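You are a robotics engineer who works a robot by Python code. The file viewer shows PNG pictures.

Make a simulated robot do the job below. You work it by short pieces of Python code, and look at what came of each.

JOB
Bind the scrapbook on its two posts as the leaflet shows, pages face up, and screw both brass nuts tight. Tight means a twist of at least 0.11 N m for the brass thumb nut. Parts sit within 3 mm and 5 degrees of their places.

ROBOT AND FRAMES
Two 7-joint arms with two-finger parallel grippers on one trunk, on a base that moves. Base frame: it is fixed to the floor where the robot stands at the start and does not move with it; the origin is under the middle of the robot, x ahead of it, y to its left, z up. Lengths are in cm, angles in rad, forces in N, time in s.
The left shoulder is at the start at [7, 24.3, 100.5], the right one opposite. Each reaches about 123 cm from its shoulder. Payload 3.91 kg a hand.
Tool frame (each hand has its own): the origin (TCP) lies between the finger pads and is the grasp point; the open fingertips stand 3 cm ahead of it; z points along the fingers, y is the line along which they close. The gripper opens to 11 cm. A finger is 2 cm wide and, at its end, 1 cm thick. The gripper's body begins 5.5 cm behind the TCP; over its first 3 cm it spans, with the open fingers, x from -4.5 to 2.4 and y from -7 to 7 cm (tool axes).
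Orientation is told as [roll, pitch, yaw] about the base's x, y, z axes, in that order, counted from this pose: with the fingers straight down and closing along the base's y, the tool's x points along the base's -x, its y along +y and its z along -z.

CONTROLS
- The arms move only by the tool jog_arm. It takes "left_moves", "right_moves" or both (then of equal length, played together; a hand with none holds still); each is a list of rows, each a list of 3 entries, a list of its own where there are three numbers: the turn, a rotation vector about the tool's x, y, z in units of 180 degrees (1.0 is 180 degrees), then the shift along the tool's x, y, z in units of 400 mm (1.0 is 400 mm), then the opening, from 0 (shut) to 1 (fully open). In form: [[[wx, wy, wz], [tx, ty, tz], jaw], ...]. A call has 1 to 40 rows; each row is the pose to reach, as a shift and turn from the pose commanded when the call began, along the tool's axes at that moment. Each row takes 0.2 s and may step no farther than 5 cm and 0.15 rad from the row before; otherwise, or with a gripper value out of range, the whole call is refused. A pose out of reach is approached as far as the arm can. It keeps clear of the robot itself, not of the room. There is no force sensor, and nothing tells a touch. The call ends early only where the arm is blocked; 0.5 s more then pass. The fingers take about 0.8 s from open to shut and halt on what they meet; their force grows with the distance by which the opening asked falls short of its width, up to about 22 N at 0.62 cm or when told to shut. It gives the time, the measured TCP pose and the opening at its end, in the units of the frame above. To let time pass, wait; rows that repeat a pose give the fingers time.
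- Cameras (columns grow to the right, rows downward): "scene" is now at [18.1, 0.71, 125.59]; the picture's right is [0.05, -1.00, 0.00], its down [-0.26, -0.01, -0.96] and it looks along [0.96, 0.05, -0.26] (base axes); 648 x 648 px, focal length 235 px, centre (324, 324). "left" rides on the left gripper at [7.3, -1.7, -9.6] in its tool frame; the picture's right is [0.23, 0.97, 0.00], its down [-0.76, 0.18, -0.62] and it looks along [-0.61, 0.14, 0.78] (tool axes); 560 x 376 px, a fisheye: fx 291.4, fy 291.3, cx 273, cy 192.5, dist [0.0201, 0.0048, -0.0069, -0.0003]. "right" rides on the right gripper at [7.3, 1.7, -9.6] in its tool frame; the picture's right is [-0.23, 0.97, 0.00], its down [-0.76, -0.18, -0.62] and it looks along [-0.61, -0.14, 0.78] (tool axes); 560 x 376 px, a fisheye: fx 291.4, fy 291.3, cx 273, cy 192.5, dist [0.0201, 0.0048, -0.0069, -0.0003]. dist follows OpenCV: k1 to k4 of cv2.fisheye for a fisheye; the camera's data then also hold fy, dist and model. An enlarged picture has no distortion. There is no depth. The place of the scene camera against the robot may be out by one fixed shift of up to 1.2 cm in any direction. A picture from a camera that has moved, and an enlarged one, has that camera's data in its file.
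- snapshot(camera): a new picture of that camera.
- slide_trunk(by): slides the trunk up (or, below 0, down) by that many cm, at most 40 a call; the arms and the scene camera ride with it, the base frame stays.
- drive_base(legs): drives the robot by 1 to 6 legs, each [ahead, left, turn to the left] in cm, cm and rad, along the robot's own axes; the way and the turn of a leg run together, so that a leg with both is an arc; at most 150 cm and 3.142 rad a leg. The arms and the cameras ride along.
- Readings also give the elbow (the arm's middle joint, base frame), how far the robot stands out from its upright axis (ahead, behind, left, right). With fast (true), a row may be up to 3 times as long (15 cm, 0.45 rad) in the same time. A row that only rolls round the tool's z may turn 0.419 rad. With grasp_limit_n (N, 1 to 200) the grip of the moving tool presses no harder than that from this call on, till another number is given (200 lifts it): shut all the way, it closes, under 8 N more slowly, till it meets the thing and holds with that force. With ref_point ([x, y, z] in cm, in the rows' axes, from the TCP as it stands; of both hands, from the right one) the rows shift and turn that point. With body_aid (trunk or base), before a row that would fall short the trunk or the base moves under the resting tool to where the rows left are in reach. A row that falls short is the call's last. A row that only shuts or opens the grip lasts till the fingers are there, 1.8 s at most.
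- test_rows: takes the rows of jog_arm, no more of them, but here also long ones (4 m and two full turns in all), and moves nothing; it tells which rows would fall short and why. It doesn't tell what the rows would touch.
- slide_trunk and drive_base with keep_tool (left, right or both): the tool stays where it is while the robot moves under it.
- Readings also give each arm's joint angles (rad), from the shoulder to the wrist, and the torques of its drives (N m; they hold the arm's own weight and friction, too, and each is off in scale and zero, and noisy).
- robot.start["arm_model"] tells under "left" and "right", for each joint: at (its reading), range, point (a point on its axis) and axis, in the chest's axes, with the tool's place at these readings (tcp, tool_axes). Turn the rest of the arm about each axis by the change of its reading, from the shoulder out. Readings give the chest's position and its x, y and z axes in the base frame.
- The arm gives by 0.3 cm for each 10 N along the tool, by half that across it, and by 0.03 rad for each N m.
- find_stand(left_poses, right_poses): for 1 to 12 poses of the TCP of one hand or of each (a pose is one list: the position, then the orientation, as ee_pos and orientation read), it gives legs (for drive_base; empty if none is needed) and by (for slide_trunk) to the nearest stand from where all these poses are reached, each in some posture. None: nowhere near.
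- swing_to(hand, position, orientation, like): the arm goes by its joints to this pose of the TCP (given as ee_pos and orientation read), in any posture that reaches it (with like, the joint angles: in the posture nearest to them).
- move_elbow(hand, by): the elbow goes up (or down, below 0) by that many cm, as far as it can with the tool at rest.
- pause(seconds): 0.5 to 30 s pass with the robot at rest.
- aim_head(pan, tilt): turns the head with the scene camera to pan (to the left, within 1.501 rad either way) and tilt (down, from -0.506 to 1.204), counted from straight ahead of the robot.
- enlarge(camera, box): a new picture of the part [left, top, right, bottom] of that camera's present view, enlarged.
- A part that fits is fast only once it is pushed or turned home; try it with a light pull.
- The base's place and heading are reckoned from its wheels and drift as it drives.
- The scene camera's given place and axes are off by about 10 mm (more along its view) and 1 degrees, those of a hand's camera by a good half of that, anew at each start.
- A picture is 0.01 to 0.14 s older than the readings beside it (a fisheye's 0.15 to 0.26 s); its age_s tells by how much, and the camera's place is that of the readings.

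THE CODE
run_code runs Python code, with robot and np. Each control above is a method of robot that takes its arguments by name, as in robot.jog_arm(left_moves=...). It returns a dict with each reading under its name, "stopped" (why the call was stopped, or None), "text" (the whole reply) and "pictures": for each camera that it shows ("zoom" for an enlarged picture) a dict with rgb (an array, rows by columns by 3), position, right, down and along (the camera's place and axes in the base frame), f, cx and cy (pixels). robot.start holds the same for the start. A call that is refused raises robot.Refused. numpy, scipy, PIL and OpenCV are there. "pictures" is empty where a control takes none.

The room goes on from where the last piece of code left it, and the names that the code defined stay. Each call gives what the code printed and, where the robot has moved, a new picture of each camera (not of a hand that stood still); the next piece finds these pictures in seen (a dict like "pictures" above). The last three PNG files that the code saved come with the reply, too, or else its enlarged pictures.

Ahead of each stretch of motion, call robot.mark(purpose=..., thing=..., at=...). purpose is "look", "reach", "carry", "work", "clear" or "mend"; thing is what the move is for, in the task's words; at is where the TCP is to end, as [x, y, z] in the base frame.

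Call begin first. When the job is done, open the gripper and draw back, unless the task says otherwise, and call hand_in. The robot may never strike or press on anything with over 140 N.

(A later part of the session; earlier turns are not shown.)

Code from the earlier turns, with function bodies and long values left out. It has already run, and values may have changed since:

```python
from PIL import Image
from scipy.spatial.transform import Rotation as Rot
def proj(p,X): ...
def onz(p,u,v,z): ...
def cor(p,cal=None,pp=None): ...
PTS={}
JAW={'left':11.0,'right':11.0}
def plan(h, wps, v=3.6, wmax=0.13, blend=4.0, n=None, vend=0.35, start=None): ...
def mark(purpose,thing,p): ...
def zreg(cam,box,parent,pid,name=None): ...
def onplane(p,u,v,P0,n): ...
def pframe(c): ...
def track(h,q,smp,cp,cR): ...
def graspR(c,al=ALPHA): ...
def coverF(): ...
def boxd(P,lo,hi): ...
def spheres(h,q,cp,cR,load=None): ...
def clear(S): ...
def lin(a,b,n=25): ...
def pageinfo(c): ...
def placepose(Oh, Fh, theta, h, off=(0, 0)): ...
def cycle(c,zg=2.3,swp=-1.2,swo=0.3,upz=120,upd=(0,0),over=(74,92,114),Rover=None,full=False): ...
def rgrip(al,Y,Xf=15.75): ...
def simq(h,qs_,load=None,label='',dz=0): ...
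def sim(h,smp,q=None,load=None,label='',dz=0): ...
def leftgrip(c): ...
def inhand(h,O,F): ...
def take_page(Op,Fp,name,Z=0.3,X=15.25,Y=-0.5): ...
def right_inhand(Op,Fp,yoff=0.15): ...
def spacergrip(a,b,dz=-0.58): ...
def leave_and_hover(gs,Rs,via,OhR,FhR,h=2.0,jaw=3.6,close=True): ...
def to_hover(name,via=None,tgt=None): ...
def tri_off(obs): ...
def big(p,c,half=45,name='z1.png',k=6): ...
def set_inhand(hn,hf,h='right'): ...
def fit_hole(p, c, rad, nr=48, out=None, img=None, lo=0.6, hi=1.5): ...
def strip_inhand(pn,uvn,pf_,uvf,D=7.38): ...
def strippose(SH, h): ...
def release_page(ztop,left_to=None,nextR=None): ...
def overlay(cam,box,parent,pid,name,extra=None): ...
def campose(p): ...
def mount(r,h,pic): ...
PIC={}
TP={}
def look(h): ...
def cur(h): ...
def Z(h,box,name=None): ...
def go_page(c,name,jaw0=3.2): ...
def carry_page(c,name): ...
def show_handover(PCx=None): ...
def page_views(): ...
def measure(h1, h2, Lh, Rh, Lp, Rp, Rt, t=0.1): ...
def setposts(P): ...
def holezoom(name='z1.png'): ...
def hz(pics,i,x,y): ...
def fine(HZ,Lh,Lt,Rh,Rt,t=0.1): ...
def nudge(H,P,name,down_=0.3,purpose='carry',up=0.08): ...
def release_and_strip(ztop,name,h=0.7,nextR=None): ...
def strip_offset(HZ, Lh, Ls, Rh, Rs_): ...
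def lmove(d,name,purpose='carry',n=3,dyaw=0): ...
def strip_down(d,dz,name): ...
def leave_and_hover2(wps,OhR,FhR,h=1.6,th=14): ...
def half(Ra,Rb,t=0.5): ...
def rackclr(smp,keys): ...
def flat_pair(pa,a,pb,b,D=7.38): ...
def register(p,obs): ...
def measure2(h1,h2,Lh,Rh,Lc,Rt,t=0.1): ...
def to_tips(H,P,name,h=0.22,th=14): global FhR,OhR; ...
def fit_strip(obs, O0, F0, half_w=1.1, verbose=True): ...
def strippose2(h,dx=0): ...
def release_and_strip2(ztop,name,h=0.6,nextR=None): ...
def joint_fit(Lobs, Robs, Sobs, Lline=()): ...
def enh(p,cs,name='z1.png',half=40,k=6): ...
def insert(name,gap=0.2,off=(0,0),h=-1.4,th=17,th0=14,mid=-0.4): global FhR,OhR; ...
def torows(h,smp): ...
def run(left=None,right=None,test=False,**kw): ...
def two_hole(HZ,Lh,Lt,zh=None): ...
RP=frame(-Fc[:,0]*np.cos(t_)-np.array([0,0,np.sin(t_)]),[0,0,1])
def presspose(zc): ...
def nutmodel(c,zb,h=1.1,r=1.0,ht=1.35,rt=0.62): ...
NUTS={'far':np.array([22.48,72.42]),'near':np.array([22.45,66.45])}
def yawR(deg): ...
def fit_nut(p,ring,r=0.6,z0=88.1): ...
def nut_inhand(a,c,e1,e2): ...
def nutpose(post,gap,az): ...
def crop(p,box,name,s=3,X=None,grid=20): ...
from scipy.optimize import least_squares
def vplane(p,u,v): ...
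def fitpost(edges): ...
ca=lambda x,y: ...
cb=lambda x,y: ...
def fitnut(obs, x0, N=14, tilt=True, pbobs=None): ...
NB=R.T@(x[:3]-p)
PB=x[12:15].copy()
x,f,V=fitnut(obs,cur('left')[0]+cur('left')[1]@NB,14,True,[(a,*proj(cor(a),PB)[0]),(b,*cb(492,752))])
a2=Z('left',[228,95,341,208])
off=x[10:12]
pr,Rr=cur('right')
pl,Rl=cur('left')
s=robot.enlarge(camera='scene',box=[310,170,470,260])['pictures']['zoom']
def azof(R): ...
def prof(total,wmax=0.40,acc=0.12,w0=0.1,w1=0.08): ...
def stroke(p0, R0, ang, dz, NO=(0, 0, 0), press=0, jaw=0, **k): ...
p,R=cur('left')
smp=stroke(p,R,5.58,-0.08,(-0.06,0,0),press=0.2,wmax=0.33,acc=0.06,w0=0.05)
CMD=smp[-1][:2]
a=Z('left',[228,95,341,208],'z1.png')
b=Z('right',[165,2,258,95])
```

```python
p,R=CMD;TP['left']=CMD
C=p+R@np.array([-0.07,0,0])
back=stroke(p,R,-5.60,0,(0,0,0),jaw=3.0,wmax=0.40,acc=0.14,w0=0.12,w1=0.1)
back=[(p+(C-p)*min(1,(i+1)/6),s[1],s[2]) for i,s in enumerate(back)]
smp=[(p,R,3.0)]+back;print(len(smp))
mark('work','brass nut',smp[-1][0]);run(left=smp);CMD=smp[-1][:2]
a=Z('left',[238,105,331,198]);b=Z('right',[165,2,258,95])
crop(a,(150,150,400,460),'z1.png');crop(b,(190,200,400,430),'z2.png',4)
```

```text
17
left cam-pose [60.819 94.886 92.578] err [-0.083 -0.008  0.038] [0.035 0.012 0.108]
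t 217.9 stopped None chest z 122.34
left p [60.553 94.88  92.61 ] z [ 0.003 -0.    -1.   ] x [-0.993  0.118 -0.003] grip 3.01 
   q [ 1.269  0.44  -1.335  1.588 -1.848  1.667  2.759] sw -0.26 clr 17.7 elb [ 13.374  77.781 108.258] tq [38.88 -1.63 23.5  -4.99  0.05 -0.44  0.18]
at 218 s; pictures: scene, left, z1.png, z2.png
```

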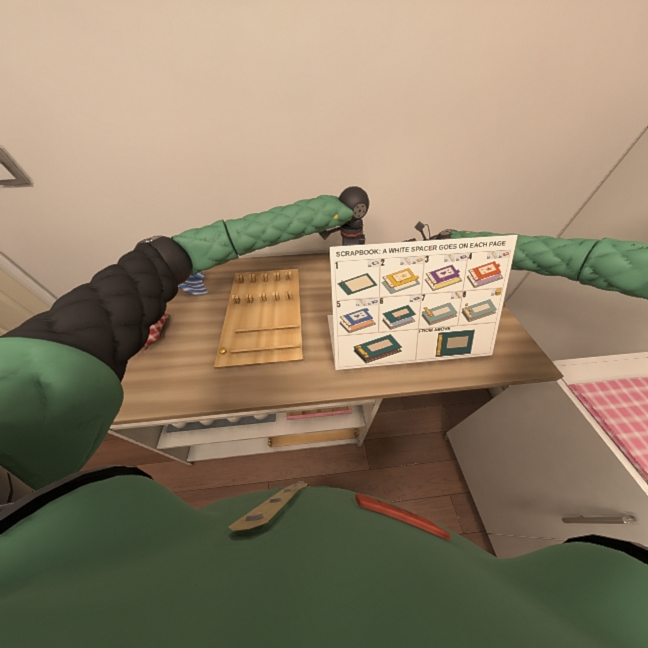

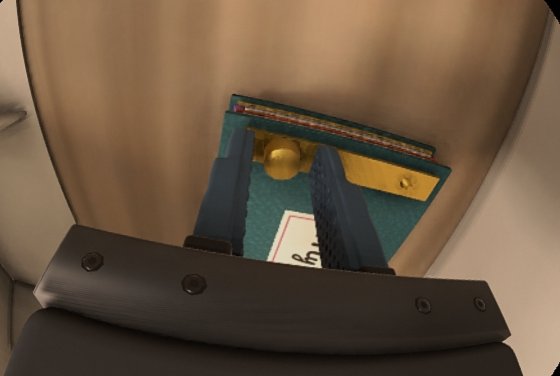

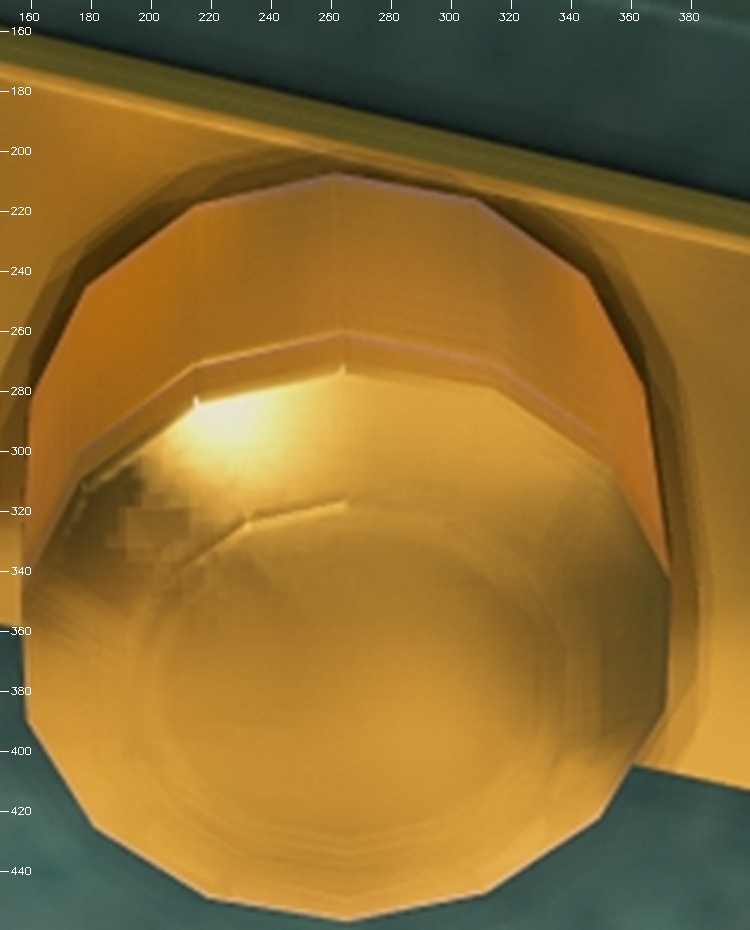

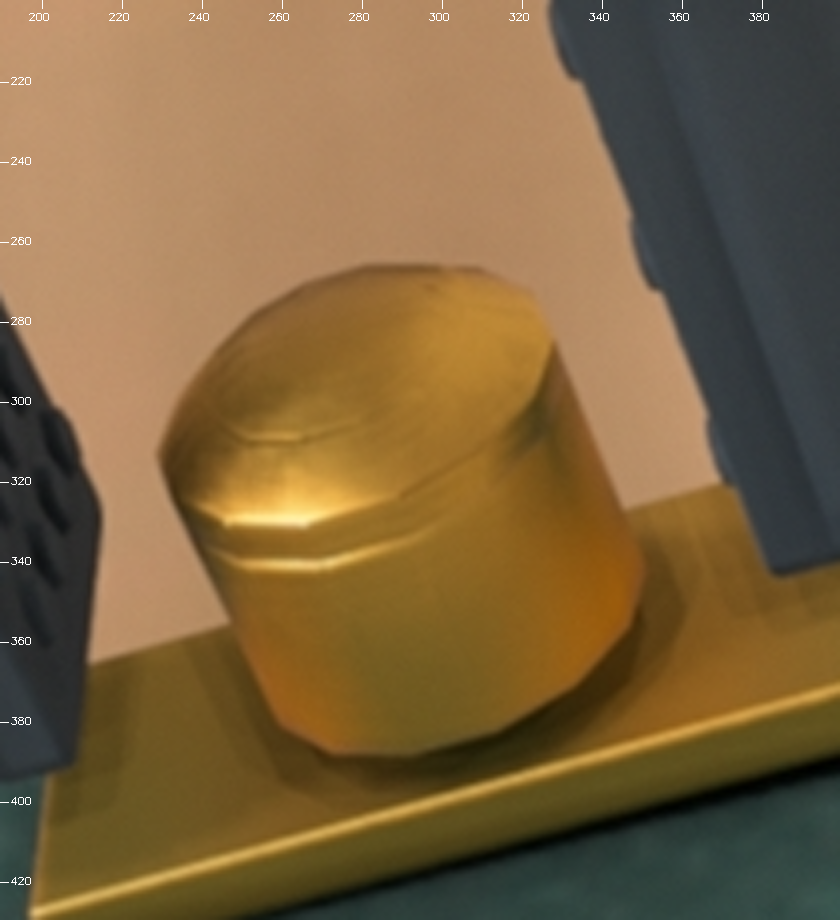

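```python
cb2=lambda x,y:(190+x/4-.5,200+y/4-.5)
obs=[(a,0,*ca(*q)) for q in[(87,288),(195,205),(335,173),(477,198),(588,277),(644,388),(33,400)]]+[(a,1,*ca(*q)) for q in[(196,403),(343,371),(492,388)]]+[(a,2,*ca(*q)) for q in[(27,718),(95,827),(208,897),(348,921),(485,893),(600,820),(666,708)]]
obs+=[(b,0,*cb2(*q)) for q in[(280,724),(332,753),(410,755),(497,732),(580,683),(635,620)]]+[(b,1,*cb2(*q)) for q in[(225,523),(310,523),(400,497)]]
p,R=cur('left')
x,f,V=fitnut(obs,p+R@NB,14,True,[(a,*proj(cor(a),PB+[-0.02,-0.08,0])[0]),(b,*(np.array(cb(492,752))+[-6,-1]))]);print(x,'rms',np.sqrt(np.mean(f**2)),'nut-post',x[:3]-x[12:15])
print('in hand',R.T@(x[:3]-p),'finger centre (0.125,-0.045)')
```

```text
[ 60.827  94.836  89.427   0.121   0.904   1.066  -0.012   0.003   1.039   0.9    -4.288 -10.008  60.761  94.693  89.159] rms 1.723558393744392 nut-post [0.066 0.143 0.267]
in hand [-0.008 -0.041  3.152] finger centre (0.125,-0.045)
at 218 s; pictures: none, as the robot has not moved
```

```python
p,R=cur('left');p1=p+R@np.array([-0.12,0,0])
smp=[(p1,R,3.0),(p1,R,0)]+stroke(p1,R,5.60,-0.12,(0,0,0),wmax=0.36,acc=0.08,w0=0.08);print(len(smp))
mark('work','brass nut',smp[-1][0]);run(left=smp);CMD=smp[-1][:2]
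a=Z('left',[238,105,331,198]);b=Z('right',[165,2,258,95])
crop(a,(150,150,400,460),'z1.png');crop(b,(190,200,400,430),'z2.png',4)
```

```text
21
left cam-pose [60.912 94.973 92.341] err [-0.027  0.101 -0.117] [-0.074 -0.053 -0.248]
t 223.1 stopped None chest z 122.04
left p [60.672 94.893 92.44 ] z [ 0.004 -0.001 -1.   ] x [-0.848 -0.53  -0.003] grip 1.68 
   q [ 1.471  0.456 -1.616  1.588 -1.667  1.475 -2.808] sw 0.00 clr 18.0 elb [ 12.843  79.287 116.97 ] tq [39.87 -5.38 25.24 -7.09 -0.43 -0.61  0.3 ]
at 223 s; pictures: scene, left, z1.png, z2.png
```

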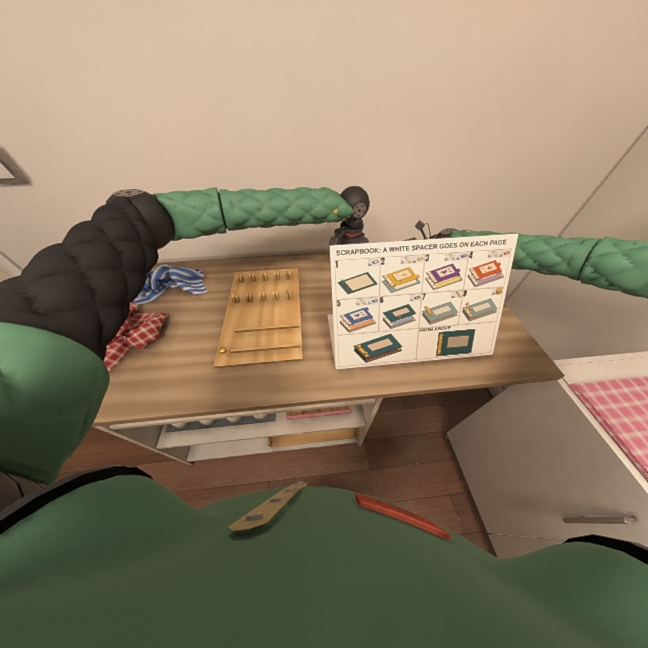

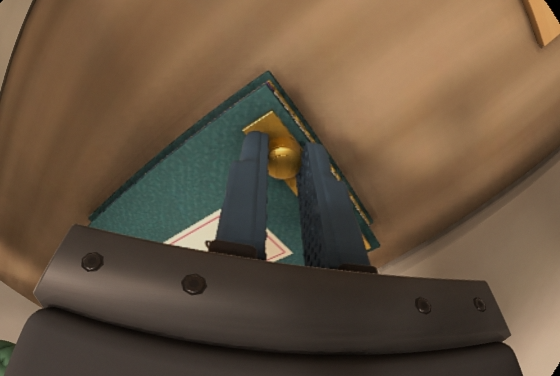

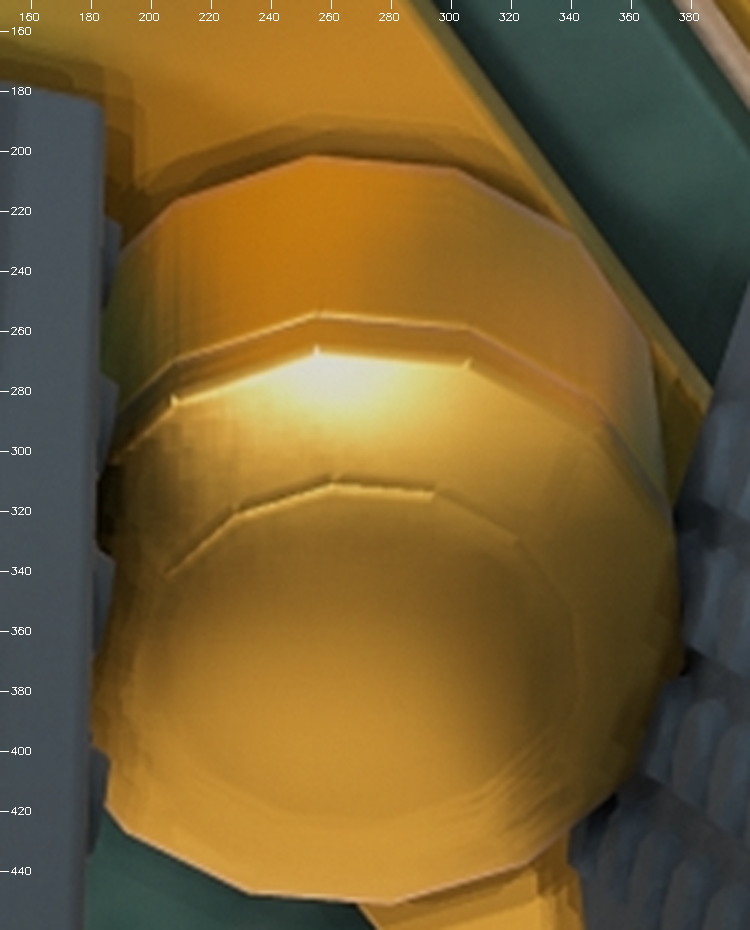

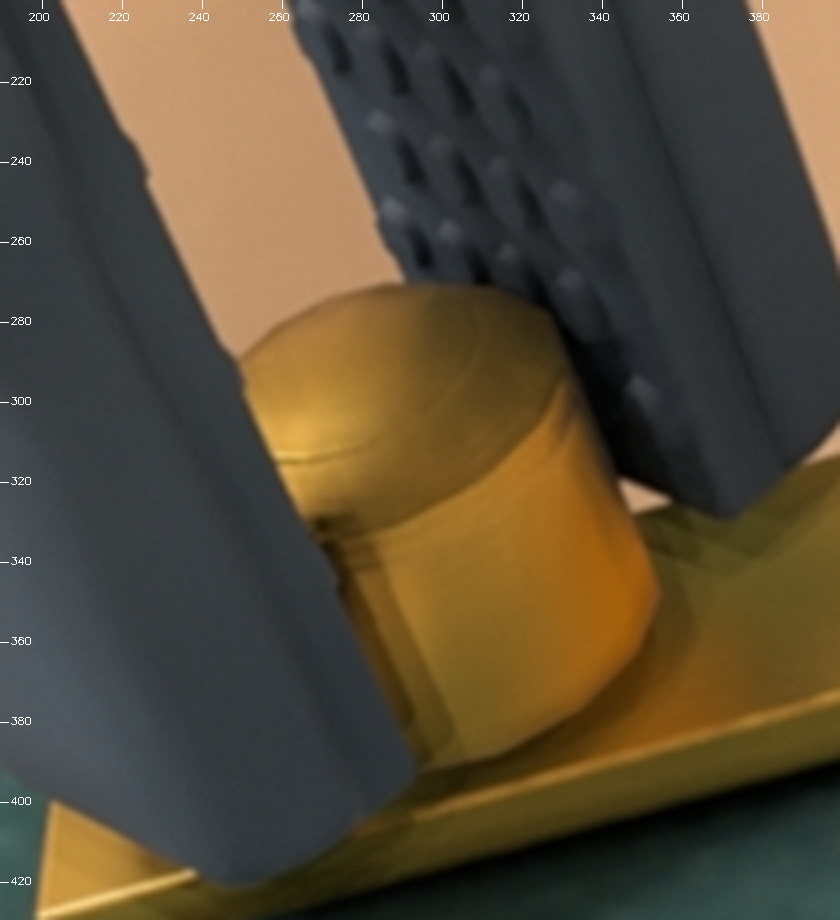

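```python
def cycle(ang=5.60,dz=-0.07,shift=(0,0,0),backang=None,jo=3.0,**kw):
    global CMD
    p,R=CMD;TP['left']=CMD
    back=stroke(p,R,-(backang or ang),0,(0,0,0),jaw=jo,wmax=0.40,acc=0.14,w0=0.12,w1=0.1)
    back=[(p+np.array(shift)*min(1,(i+1)/6),s[1],s[2]) for i,s in enumerate(back)]
    p1,R1,_=back[-1]
    smp=[(p,R,jo)]+back+[(p1,R1,0)]+stroke(p1,R1,ang,dz,(0,0,0),wmax=0.38,acc=0.09,w0=0.08);print(len(smp),'rows')
    mark('work','brass nut',smp[-1][0]);r=run(left=smp,**kw);CMD=smp[-1][:2];return r
def views():
    global a,b
    a=Z('left',[238,105,331,198]);b=Z('right',[165,2,258,95])
    crop(a,(150,150,400,460),'z1.png');crop(b,(190,200,400,430),'z2.png',4)
cycle(shift=(0,0,0.03));views()
```

```text
36 rows
left cam-pose [61.033 94.82  92.352] err [ 0.094 -0.052 -0.067] [ 0.082 -0.321 -0.299]
t 232.0 stopped None chest z 122.49
left p [60.694 94.889 92.42 ] z [ 0.006  0.001 -1.   ] x [-0.85  -0.527 -0.006] grip 1.73 
   q [ 1.457  0.457 -1.604  1.587 -1.681  1.475 -2.812] sw -0.01 clr 18.2 elb [ 12.733  79.316 116.772] tq [40.75 -5.23 26.25 -5.99 -0.29 -1.13  0.42]
at 232 s; pictures: scene, z1.png, z2.png
```

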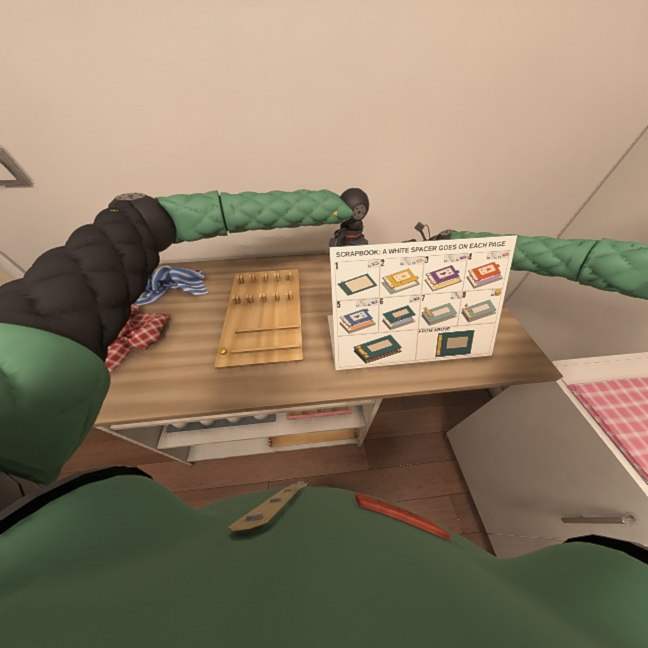

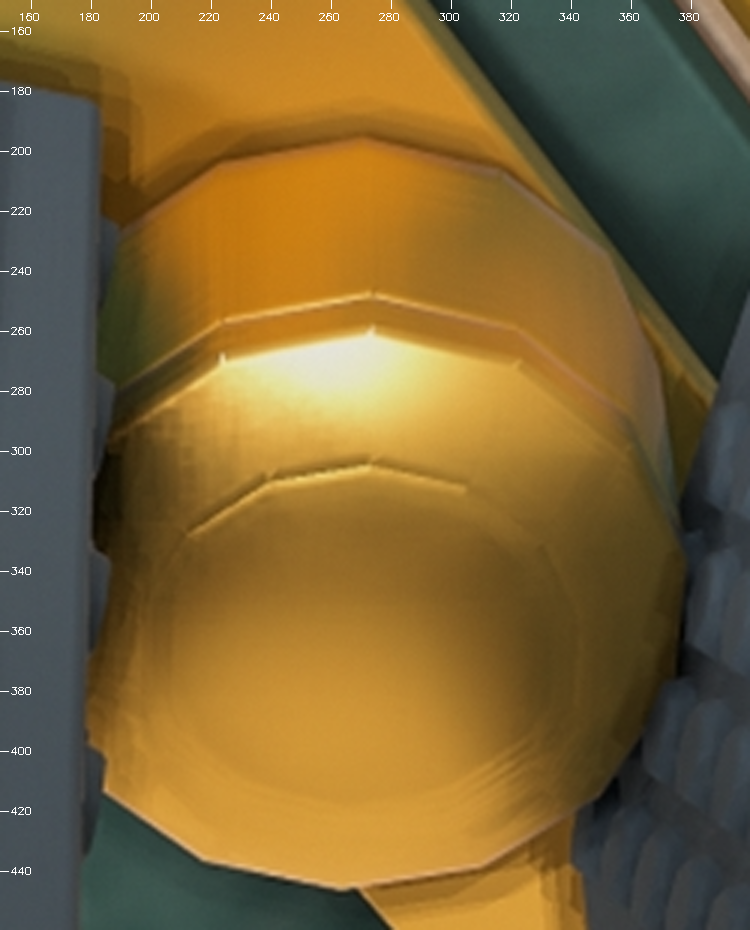

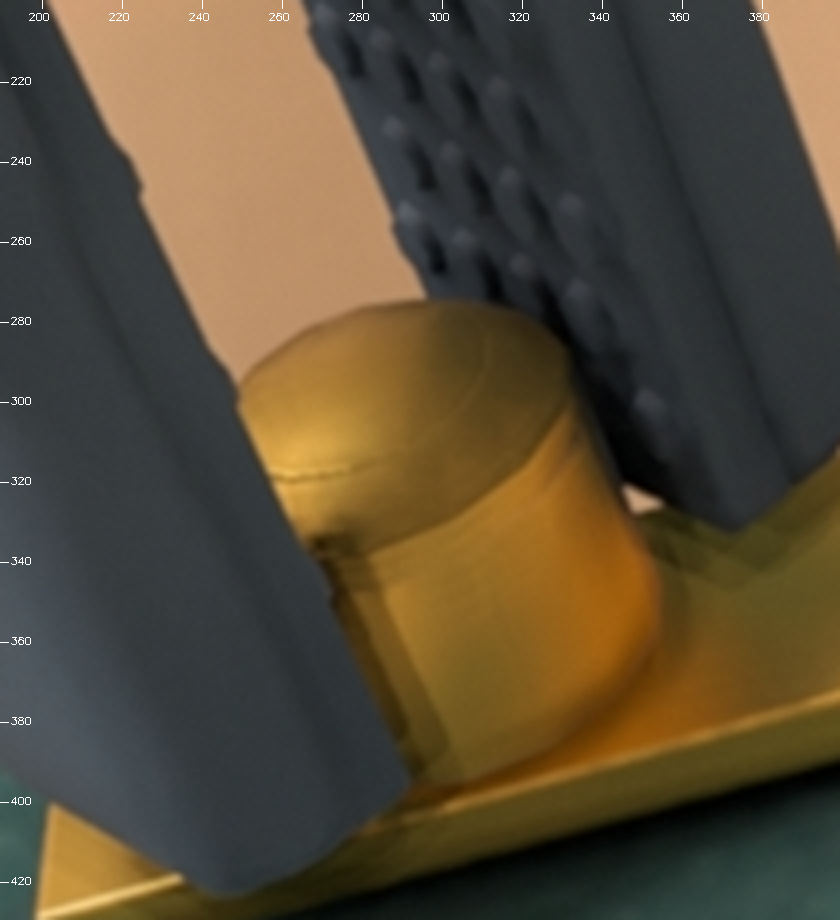

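```python
b3=b;a3=a
cycle(shift=(0,0,0.0),dz=-0.05);views()
```

```text
36 rows
left cam-pose [60.867 94.816 92.264] err [-0.071 -0.056 -0.105] [-0.17  -0.069  0.097]
t 240.8 stopped None chest z 122.09
left p [60.679 94.937 92.28 ] z [ 0.005 -0.004 -1.   ] x [-0.844 -0.537 -0.002] grip 1.74 
   q [ 1.468  0.456 -1.611  1.587 -1.67   1.478 -2.803] sw 0.00 clr 18.1 elb [ 12.837  79.306 116.874] tq [39.76 -3.68 25.17 -5.07  0.1  -0.39  0.5 ]
at 241 s; pictures: scene, z1.png, z2.png
```

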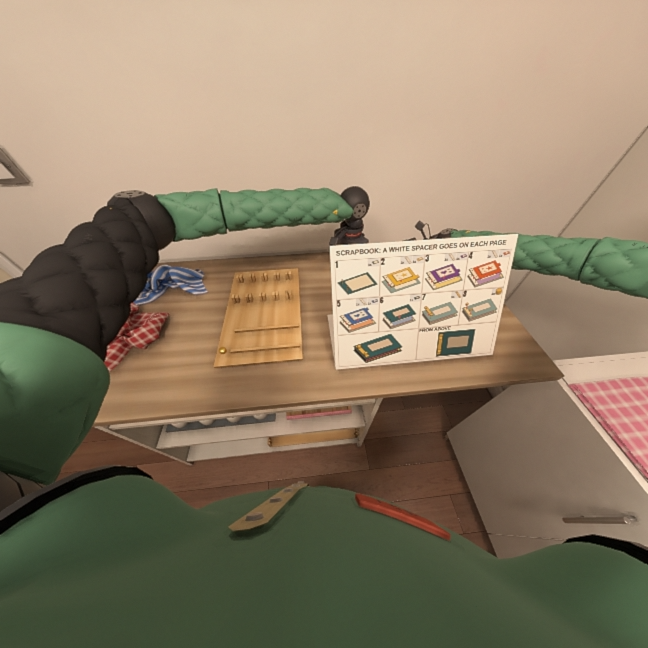

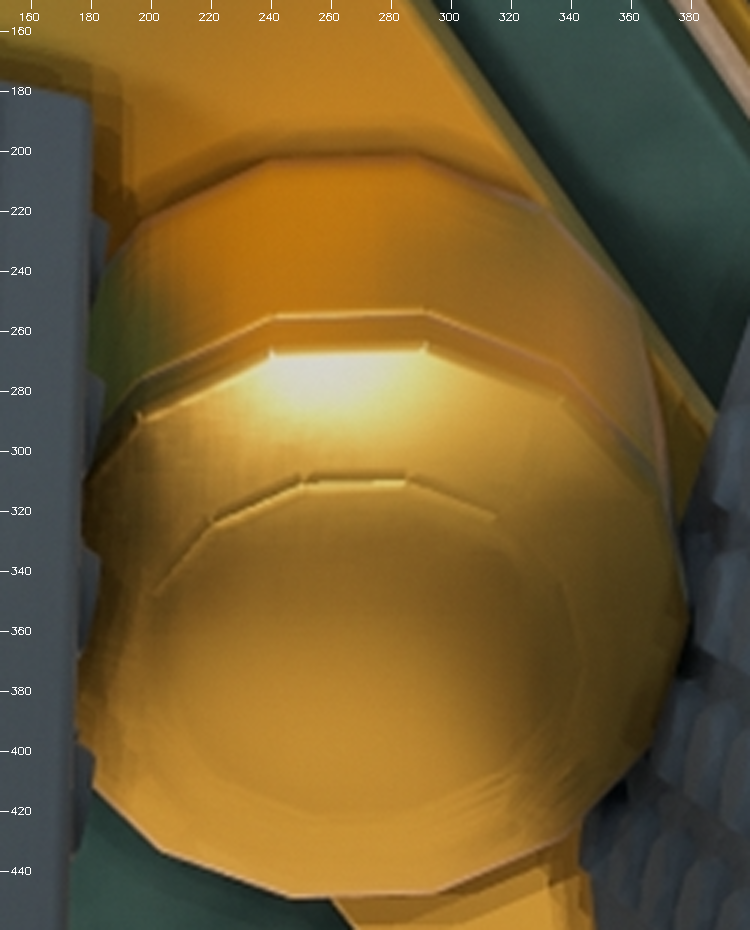

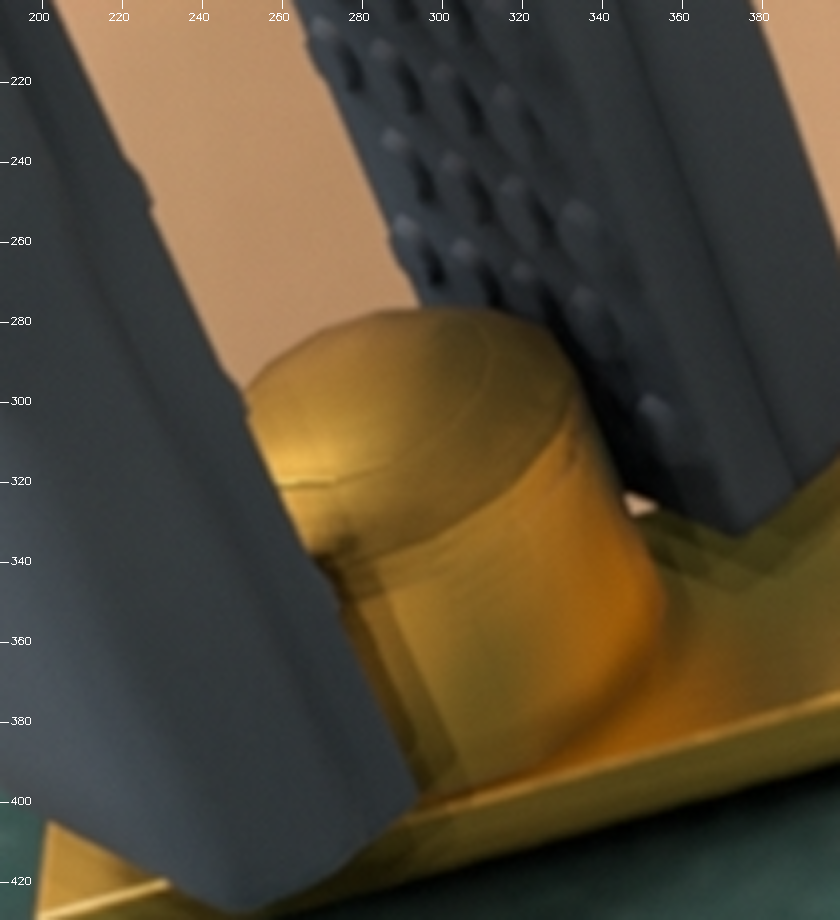

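```python
print(NUTS,PTS['poNt'],PTS['poFt'])
s=Z('scene',[205,315,265,375],'z1.png')
bb=Z('right',[170,0,345,95],'z2.png')
NEARTCP=CMD[0].copy();a4=a;b4=b
print(onz(cor(PIC['scene']),222.5,350.5,87.6) if True else 0)
```

```text
{'far': array([22.48, 72.42]), 'near': array([22.45, 66.45])} [60.845 94.984 90.058] [ 61.875 102.292  90.055]
Traceback (most recent call last):
  File "code143", line 5, in <module>
    print(onz(cor(PIC['scene']),222.5,350.5,87.6) if True else 0)
              ~~~^^^^^^^^^^^^^^
  File "code18", line 12, in cor
    par=(cal or CAL)[p['cam']]+(pp or POSES).get(p['pid'],0)
                     ~^^^^^^^
KeyError: 'cam'
at 241 s; pictures: z1.png, z2.png
```

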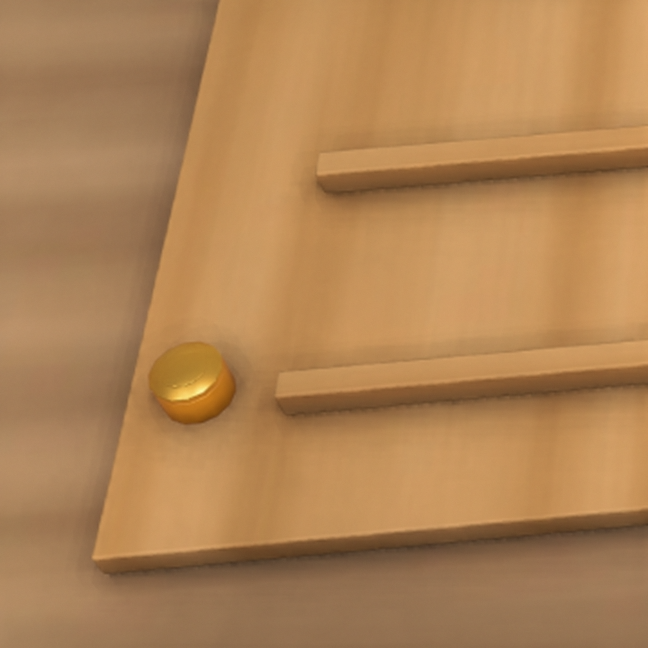

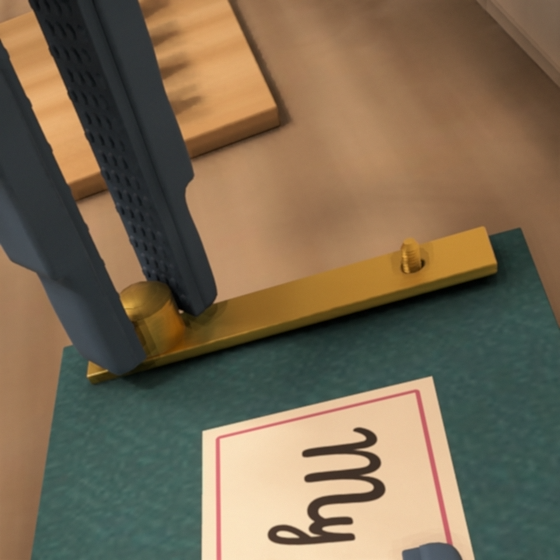

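```python
bf=Z('right',[250,0,343,93],'z1.png');crop(bf,(190,100,480,300),'z2.png',3)
print(onz(cor(s),188,372,88.13))
Image.fromarray(PIC['left']['rgb']).save('z3.png')
```

```text
[22.704 66.223 88.13 ]
at 241 s; pictures: z1.png, z2.png, z3.png
```

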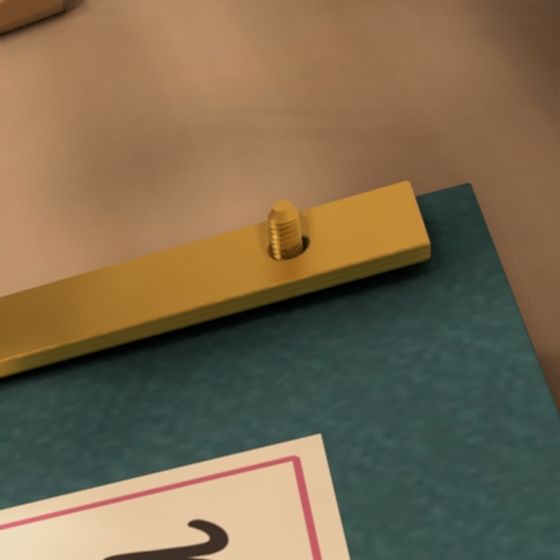

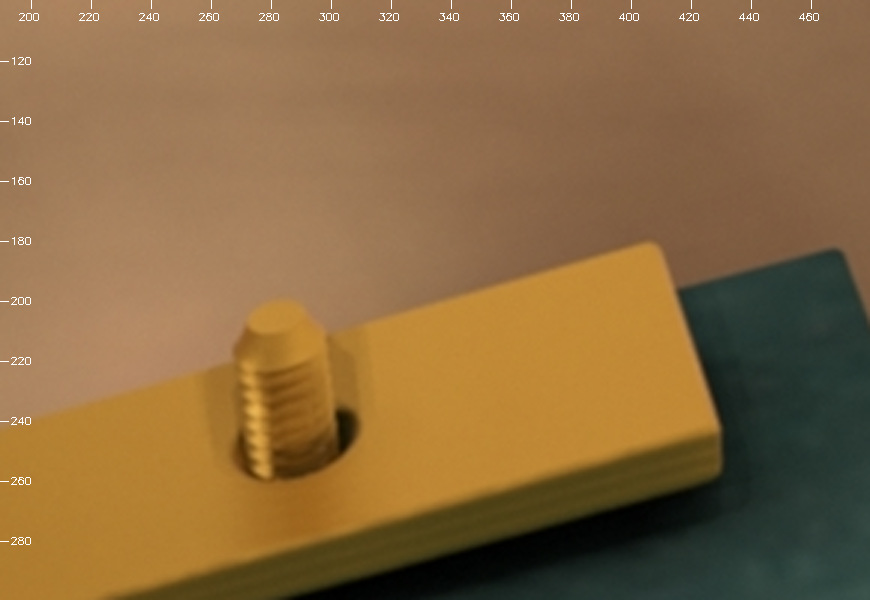

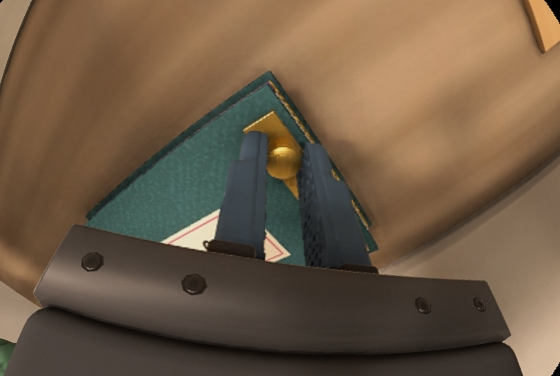

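```python
N2=np.array([22.5,66.4]);p,R=CMD;TP['left']=CMD
def path_to_nut(azp):
    a0=azof(R);f=lambda t:yawR(a0+(azp-a0)*t)
    return plan('left',[(p+[0,0,3.2],R,4.0),(np.array([44,90,96.3]),f(0.42),4.0),(np.array([28,74,95.3]),f(0.85),4.0),(np.r_[N2,92.6],yawR(azp),4.0)],v=3.6,wmax=0.14,blend=5,start=(p,R))
for azp in(0,-20,-180+1e-3):
    JAW['left']=3.0;smp=path_to_nut(azp);print(azp,len(smp));sim('left',smp)
JAW['left']=0
```

```text
0 22
 left 22 [leaf,wall,shelf,rack,table] [ 8.613  8.178 71.423 -2.5    3.2  ]   sw 0.06 lim 0.04 q [ 1.34   1.343 -1.605  2.469 -1.808  1.449 -0.222]
-20 20
 left 20 [leaf,wall,shelf,rack,table] [ 9.133  8.178 71.468 -2.5    3.2  ]   sw 0.07 lim 0.04 q [ 1.35   1.342 -1.616  2.469 -1.807  1.447 -0.57 ]
-179.999 18
 left 18 [leaf,wall,shelf,rack,table] [10.248  8.178 71.572 -2.5    3.2  ]   sw 0.09 lim -0.36 q [ 1.427  1.341 -1.699  2.469 -1.804  1.428 -3.358]
at 241 s; pictures: none, as the robot has not moved
```

```python
p,R=CMD;TP['left']=CMD;JAW['left']=4.0;smp=[(p,R,4.0)]+path_to_nut(0);JAW['left']=0
mark('reach','second brass nut',smp[-1][0]);run(left=smp)
a=Z('left',[228,70,341,183],'z1.png');b=Z('right',[165,2,258,95]);crop(b,(190,200,400,430),'z2.png',4);b5=b
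```

```text
left cam-pose [21.934 66.307 92.309] err [-0.566 -0.093 -0.291] [ 0.33  -0.231  0.012]
t 246.7 stopped None chest z 122.24
left p [22.332 66.499 92.46 ] z [ 0.003  0.006 -1.   ] x [ 1.    -0.002  0.003] grip 4.06 
   q [ 1.314  1.347 -1.585  2.482 -1.826  1.45  -0.213] sw 0.06 clr 30.5 elb [-25.305  51.627 118.275] tq [14.06  1.19 18.75 -3.98 -0.06 -0.38  0.37]
at 247 s; pictures: scene, left, z1.png, z2.png
```

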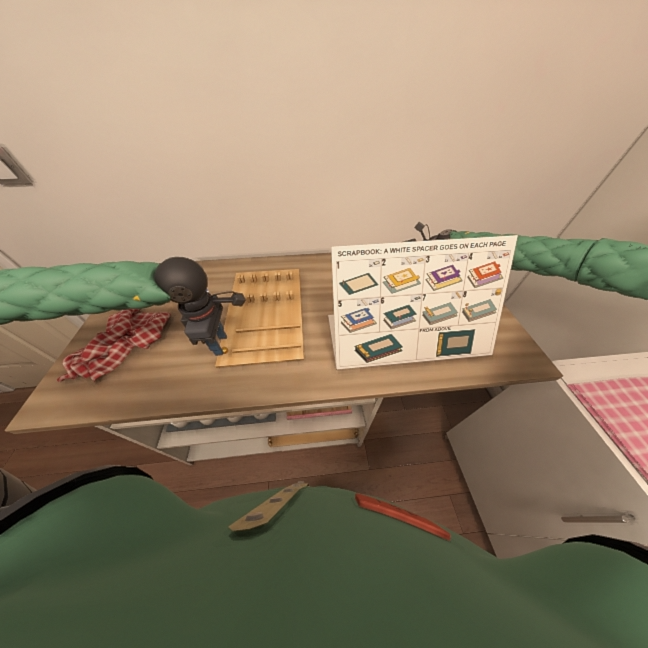

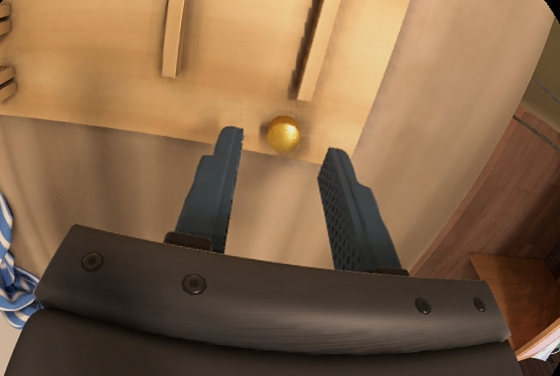

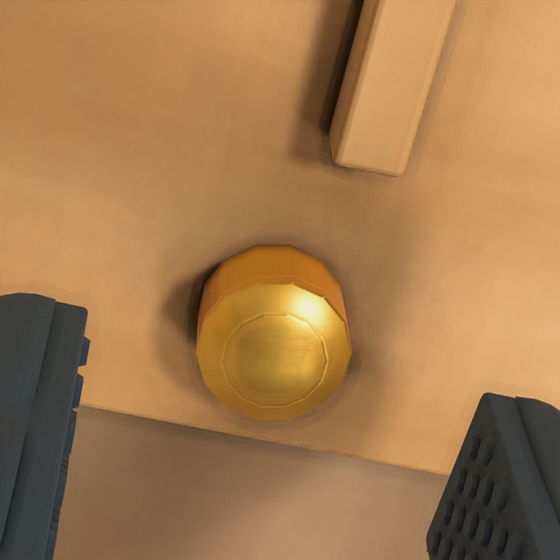

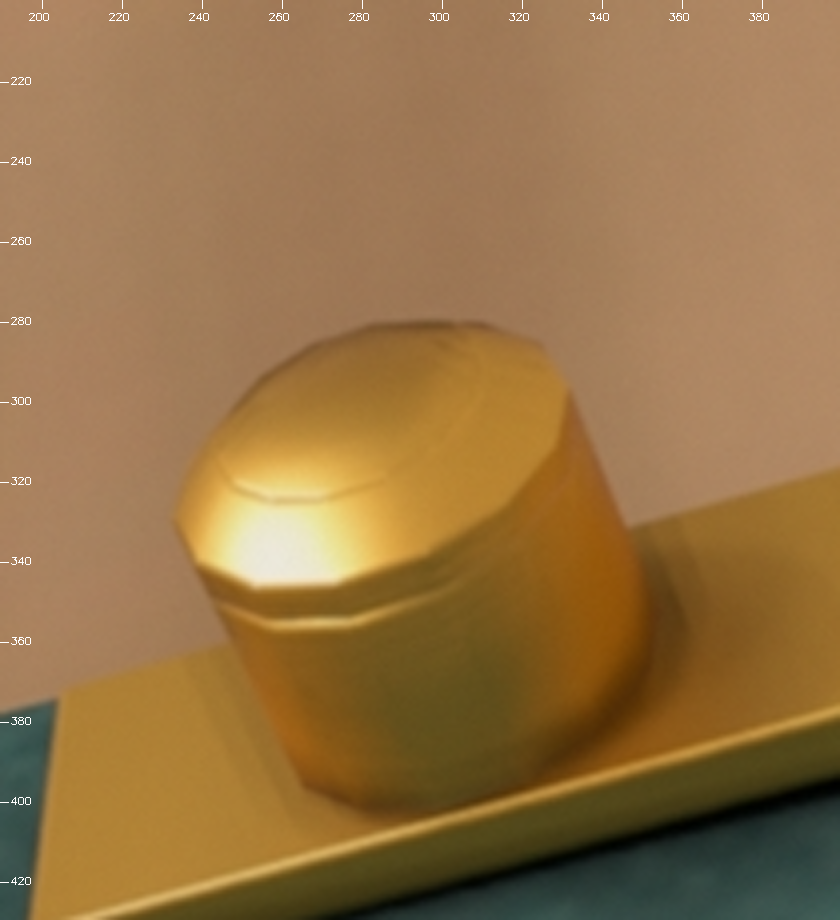

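```python
a=Z('left',[238,88,331,181]);crop(a,(160,160,390,400),'z1.png',4)
```

```text
at 247 s; pictures: z1.png
```

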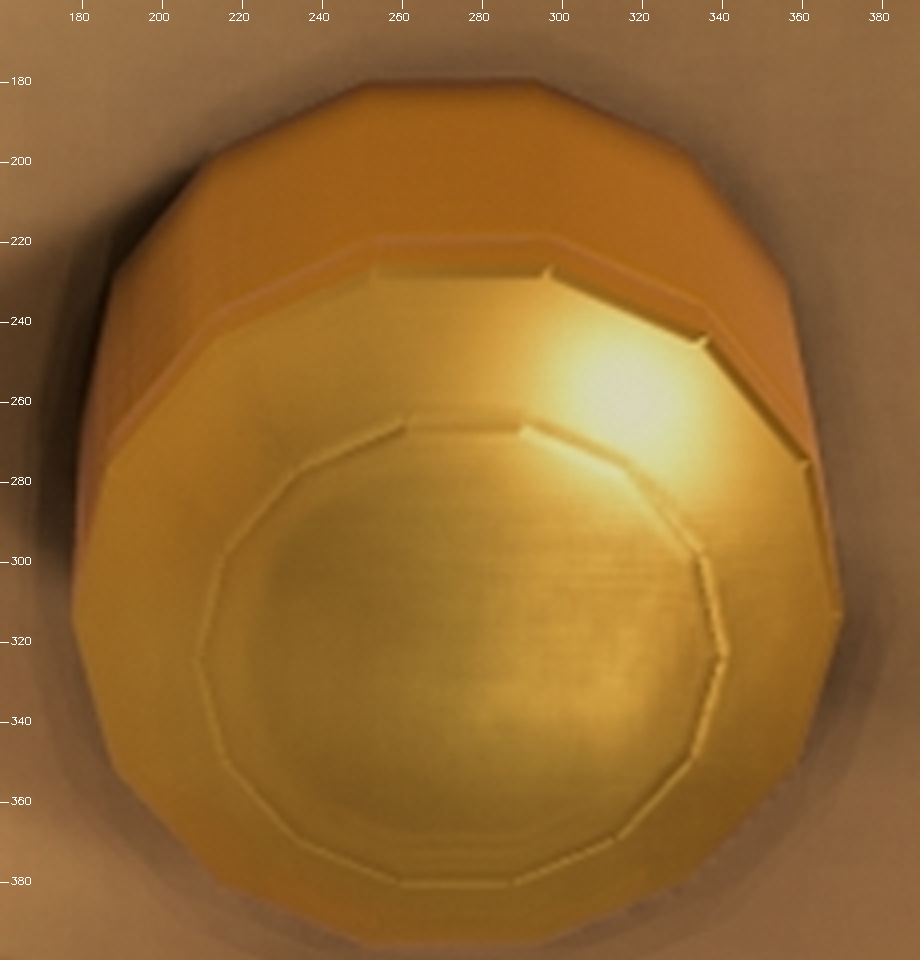

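```python
def fit1(obs,x0,r=0.893,h=1.045):
    def V(x,ring):
        an=x[3]+np.arange(14)*2*np.pi/14;return x[:3]+np.c_[r*np.cos(an),r*np.sin(an),np.full(14,ring*h)]
    def res(x):
        out=[]
        for p,ring,u,v in obs:
            q=proj(cor(p),V(x,min(ring,1)))-[u,v];out+=list(q[np.argmin((q**2).sum(1))])
        return np.array(out)
    S=[least_squares(res,np.r_[x0,ph]) for ph in np.linspace(0,2*np.pi/14,6,endpoint=False)];s=min(S,key=lambda s:s.cost);return s.x,np.sqrt(np.mean(s.fun**2))
cc=lambda x,y:(160+x/4-.5,160+y/4-.5)
obs=[(a,0,*cc(*q)) for q in[(112,277),(210,155),(365,80),(540,78),(690,150),(787,280)]]+[(a,1,*cc(*q)) for q in[(374,273),(548,272),(703,340),(806,461),(842,616),(798,765),(692,880),(540,944),(368,944),(218,882),(114,768),(73,615),(108,465),(218,340)]]
p,R=cur('left');x2,e=fit1(obs,[22.4,66.4,86.9]);print(x2,e,'in hand',R.T@(x2[:3]-p),np.degrees(x2[3])%(360/14))
```

```text
[22.217 66.279 86.905  0.013] 0.9156800359648744 in hand [0.261 0.059 5.405] 0.7175613788211026
at 247 s; pictures: none, as the robot has not moved
```

```python
FC=np.array([0.125,-0.045,3.13]);R2=yawR(0.7);tgt=x2[:3]-R2@FC
smp=plan('left',[(tgt,R2,3.0)],v=1.2,vend=0.25);smp=smp+[(tgt,R2,0)]
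print(len(smp));mark('reach','second brass nut',tgt);run(left=smp);CMD=(tgt,R2)
a=Z('left',[238,105,331,198]);crop(a,(150,150,400,460),'z1.png')
```

```text
5
left cam-pose [22.081 66.219 90.057] err [-0.012 -0.013  0.022] [-0.108  0.029  0.224]
t 249.2 stopped None chest z 122.16
left p [22.492 66.311 90.16 ] z [-0.001 -0.006 -1.   ] x [ 1.     0.018 -0.001] grip 1.74 
   q [ 1.314  1.333 -1.637  2.468 -1.862  1.424 -0.187] sw 0.08 clr 30.2 elb [-25.11   52.204 117.828] tq [13.94  1.35 19.14 -3.64  0.08 -0.48  0.25]
at 249 s; pictures: scene, left, z1.png
```

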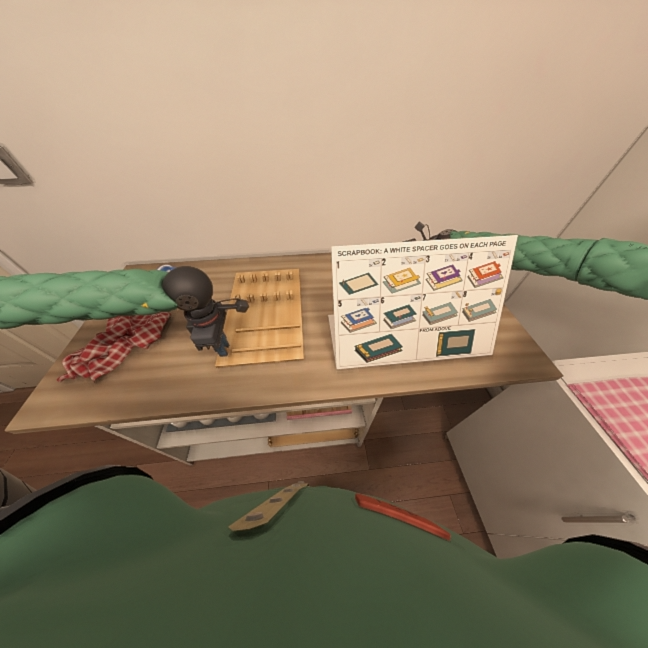

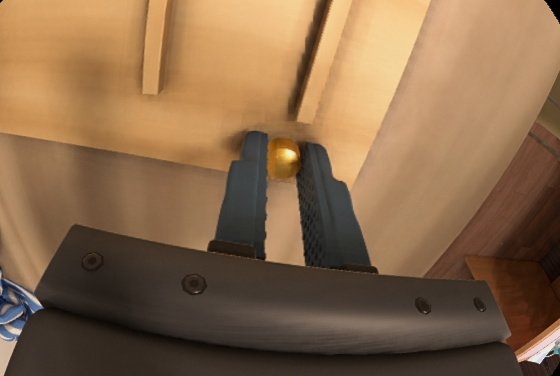

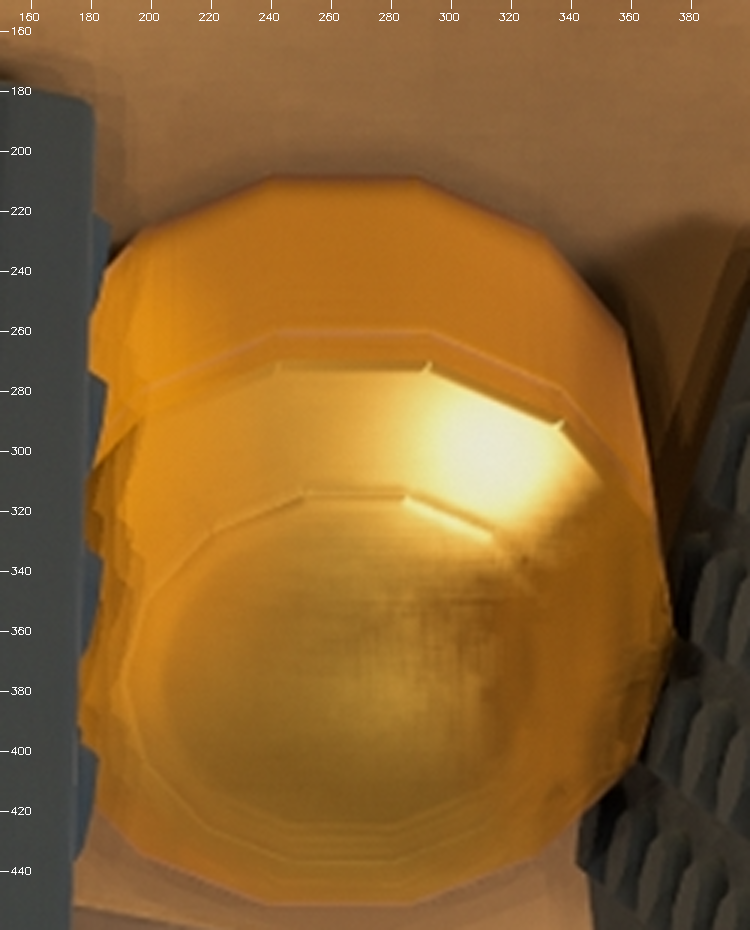

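```python
obsN=[(0,*ca(*q)) for q in[(140,232),(268,176),(418,177),(545,235),(625,330)]]+[(1,*ca(*q)) for q in[(278,368),(430,367),(562,425),(672,630),(638,765),(542,855),(410,905),(266,905),(140,855)]]
p,R=cur('left');x2,e=fit1([(a,*o) for o in obsN],p+R@FC);NB2=R.T@(x2[:3]-p);print(e,NB2)
FARTCP=np.array([60.9,94.87,0])+(PTS['poFt']-PTS['poNt'])*[1,1,0];R3=yawR(22)
tgt=FARTCP-R3@((NB2-FC)*[1,1,0])+[0,0,94.1]
smp=plan('left',[(p+[0,0,4.5],R,0),(np.array([30,80,96]),yawR(5),0),(np.array([44,97,96]),yawR(14),0),(tgt+[-1.5,0,1.6],R3,0),(tgt,R3,0)],v=3.6,blend=6,vend=0.3)
print(len(smp),tgt);sim('left',smp)
mark('carry','second brass nut',tgt);run(left=smp);CMD=smp[-1][:2]
a=Z('left',[228,95,341,208],'z1.png');b=Z('right',[250,0,343,93],'z2.png')
```

```text
1.250048170642607 [-0.004 -0.029  3.188]
20 [ 62.044 102.242  94.1  ]
 left 20 [leaf,wall,shelf,rack,table] [15.093  1.769 73.859 -2.5    1.962]   sw -0.06 lim 0.04 q [ 1.441  0.364 -1.542  1.333 -1.684  1.527 -0.009]
left cam-pose [ 62.247 102.004  94.117] err [ 0.203 -0.238  0.017] [ 0.278  0.17  -0.264]
t 254.2 stopped None chest z 122.38
left p [ 62.613 102.263  94.27 ] z [-0.004  0.003 -1.   ] x [ 0.929  0.37  -0.003] grip 1.74 
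   q [ 1.447  0.375 -1.534  1.372 -1.695  1.534  0.012] sw -0.06 clr 22.2 elb [ 17.101  79.918 116.202] tq [41.77 -3.49 24.97 -3.79  0.11 -0.67  0.15]
at 254 s; pictures: scene, left, z1.png, z2.png
```

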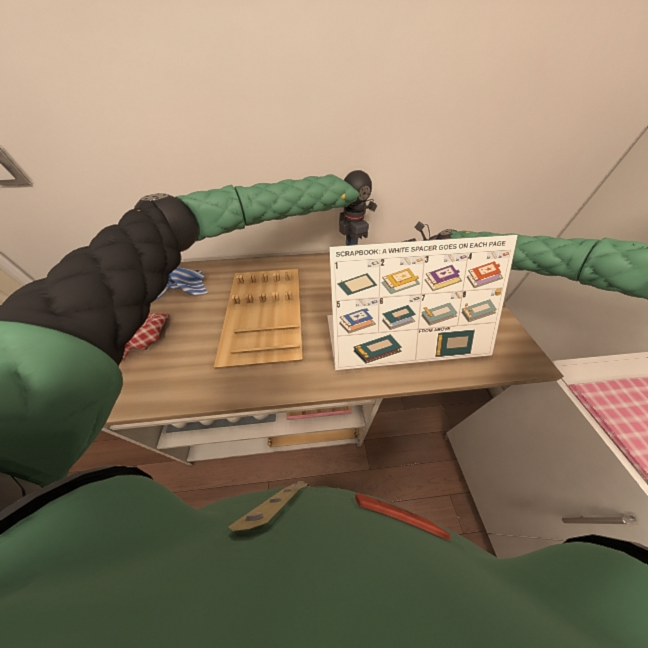

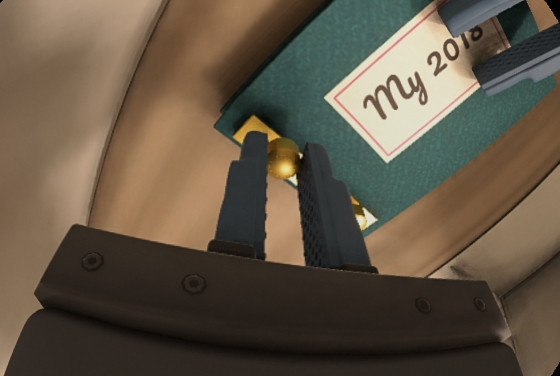

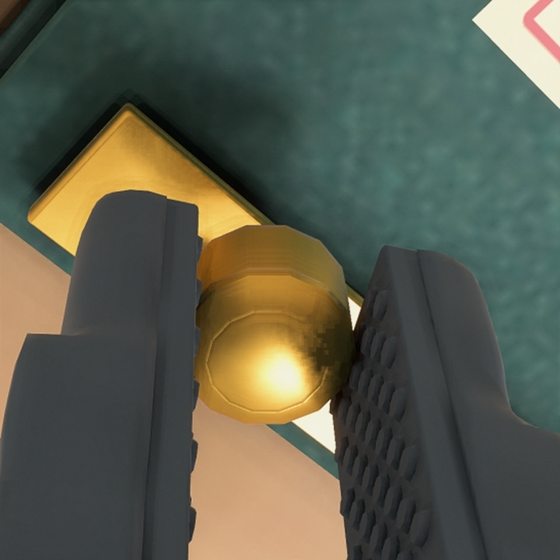

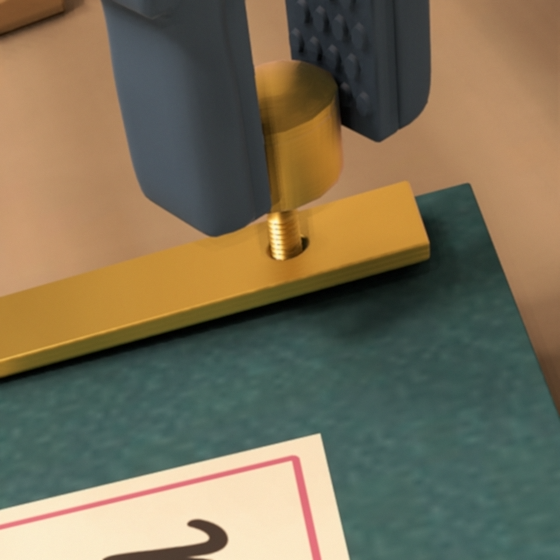

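```python
crop(a,(10,80,370,440),'z1.png',2);crop(b,(230,50,450,280),'z2.png',4)
a_=Z('left',[238,105,331,198]);crop(a_,(150,150,400,460),'z3.png')
```

```text
at 254 s; pictures: z1.png, z2.png, z3.png
```

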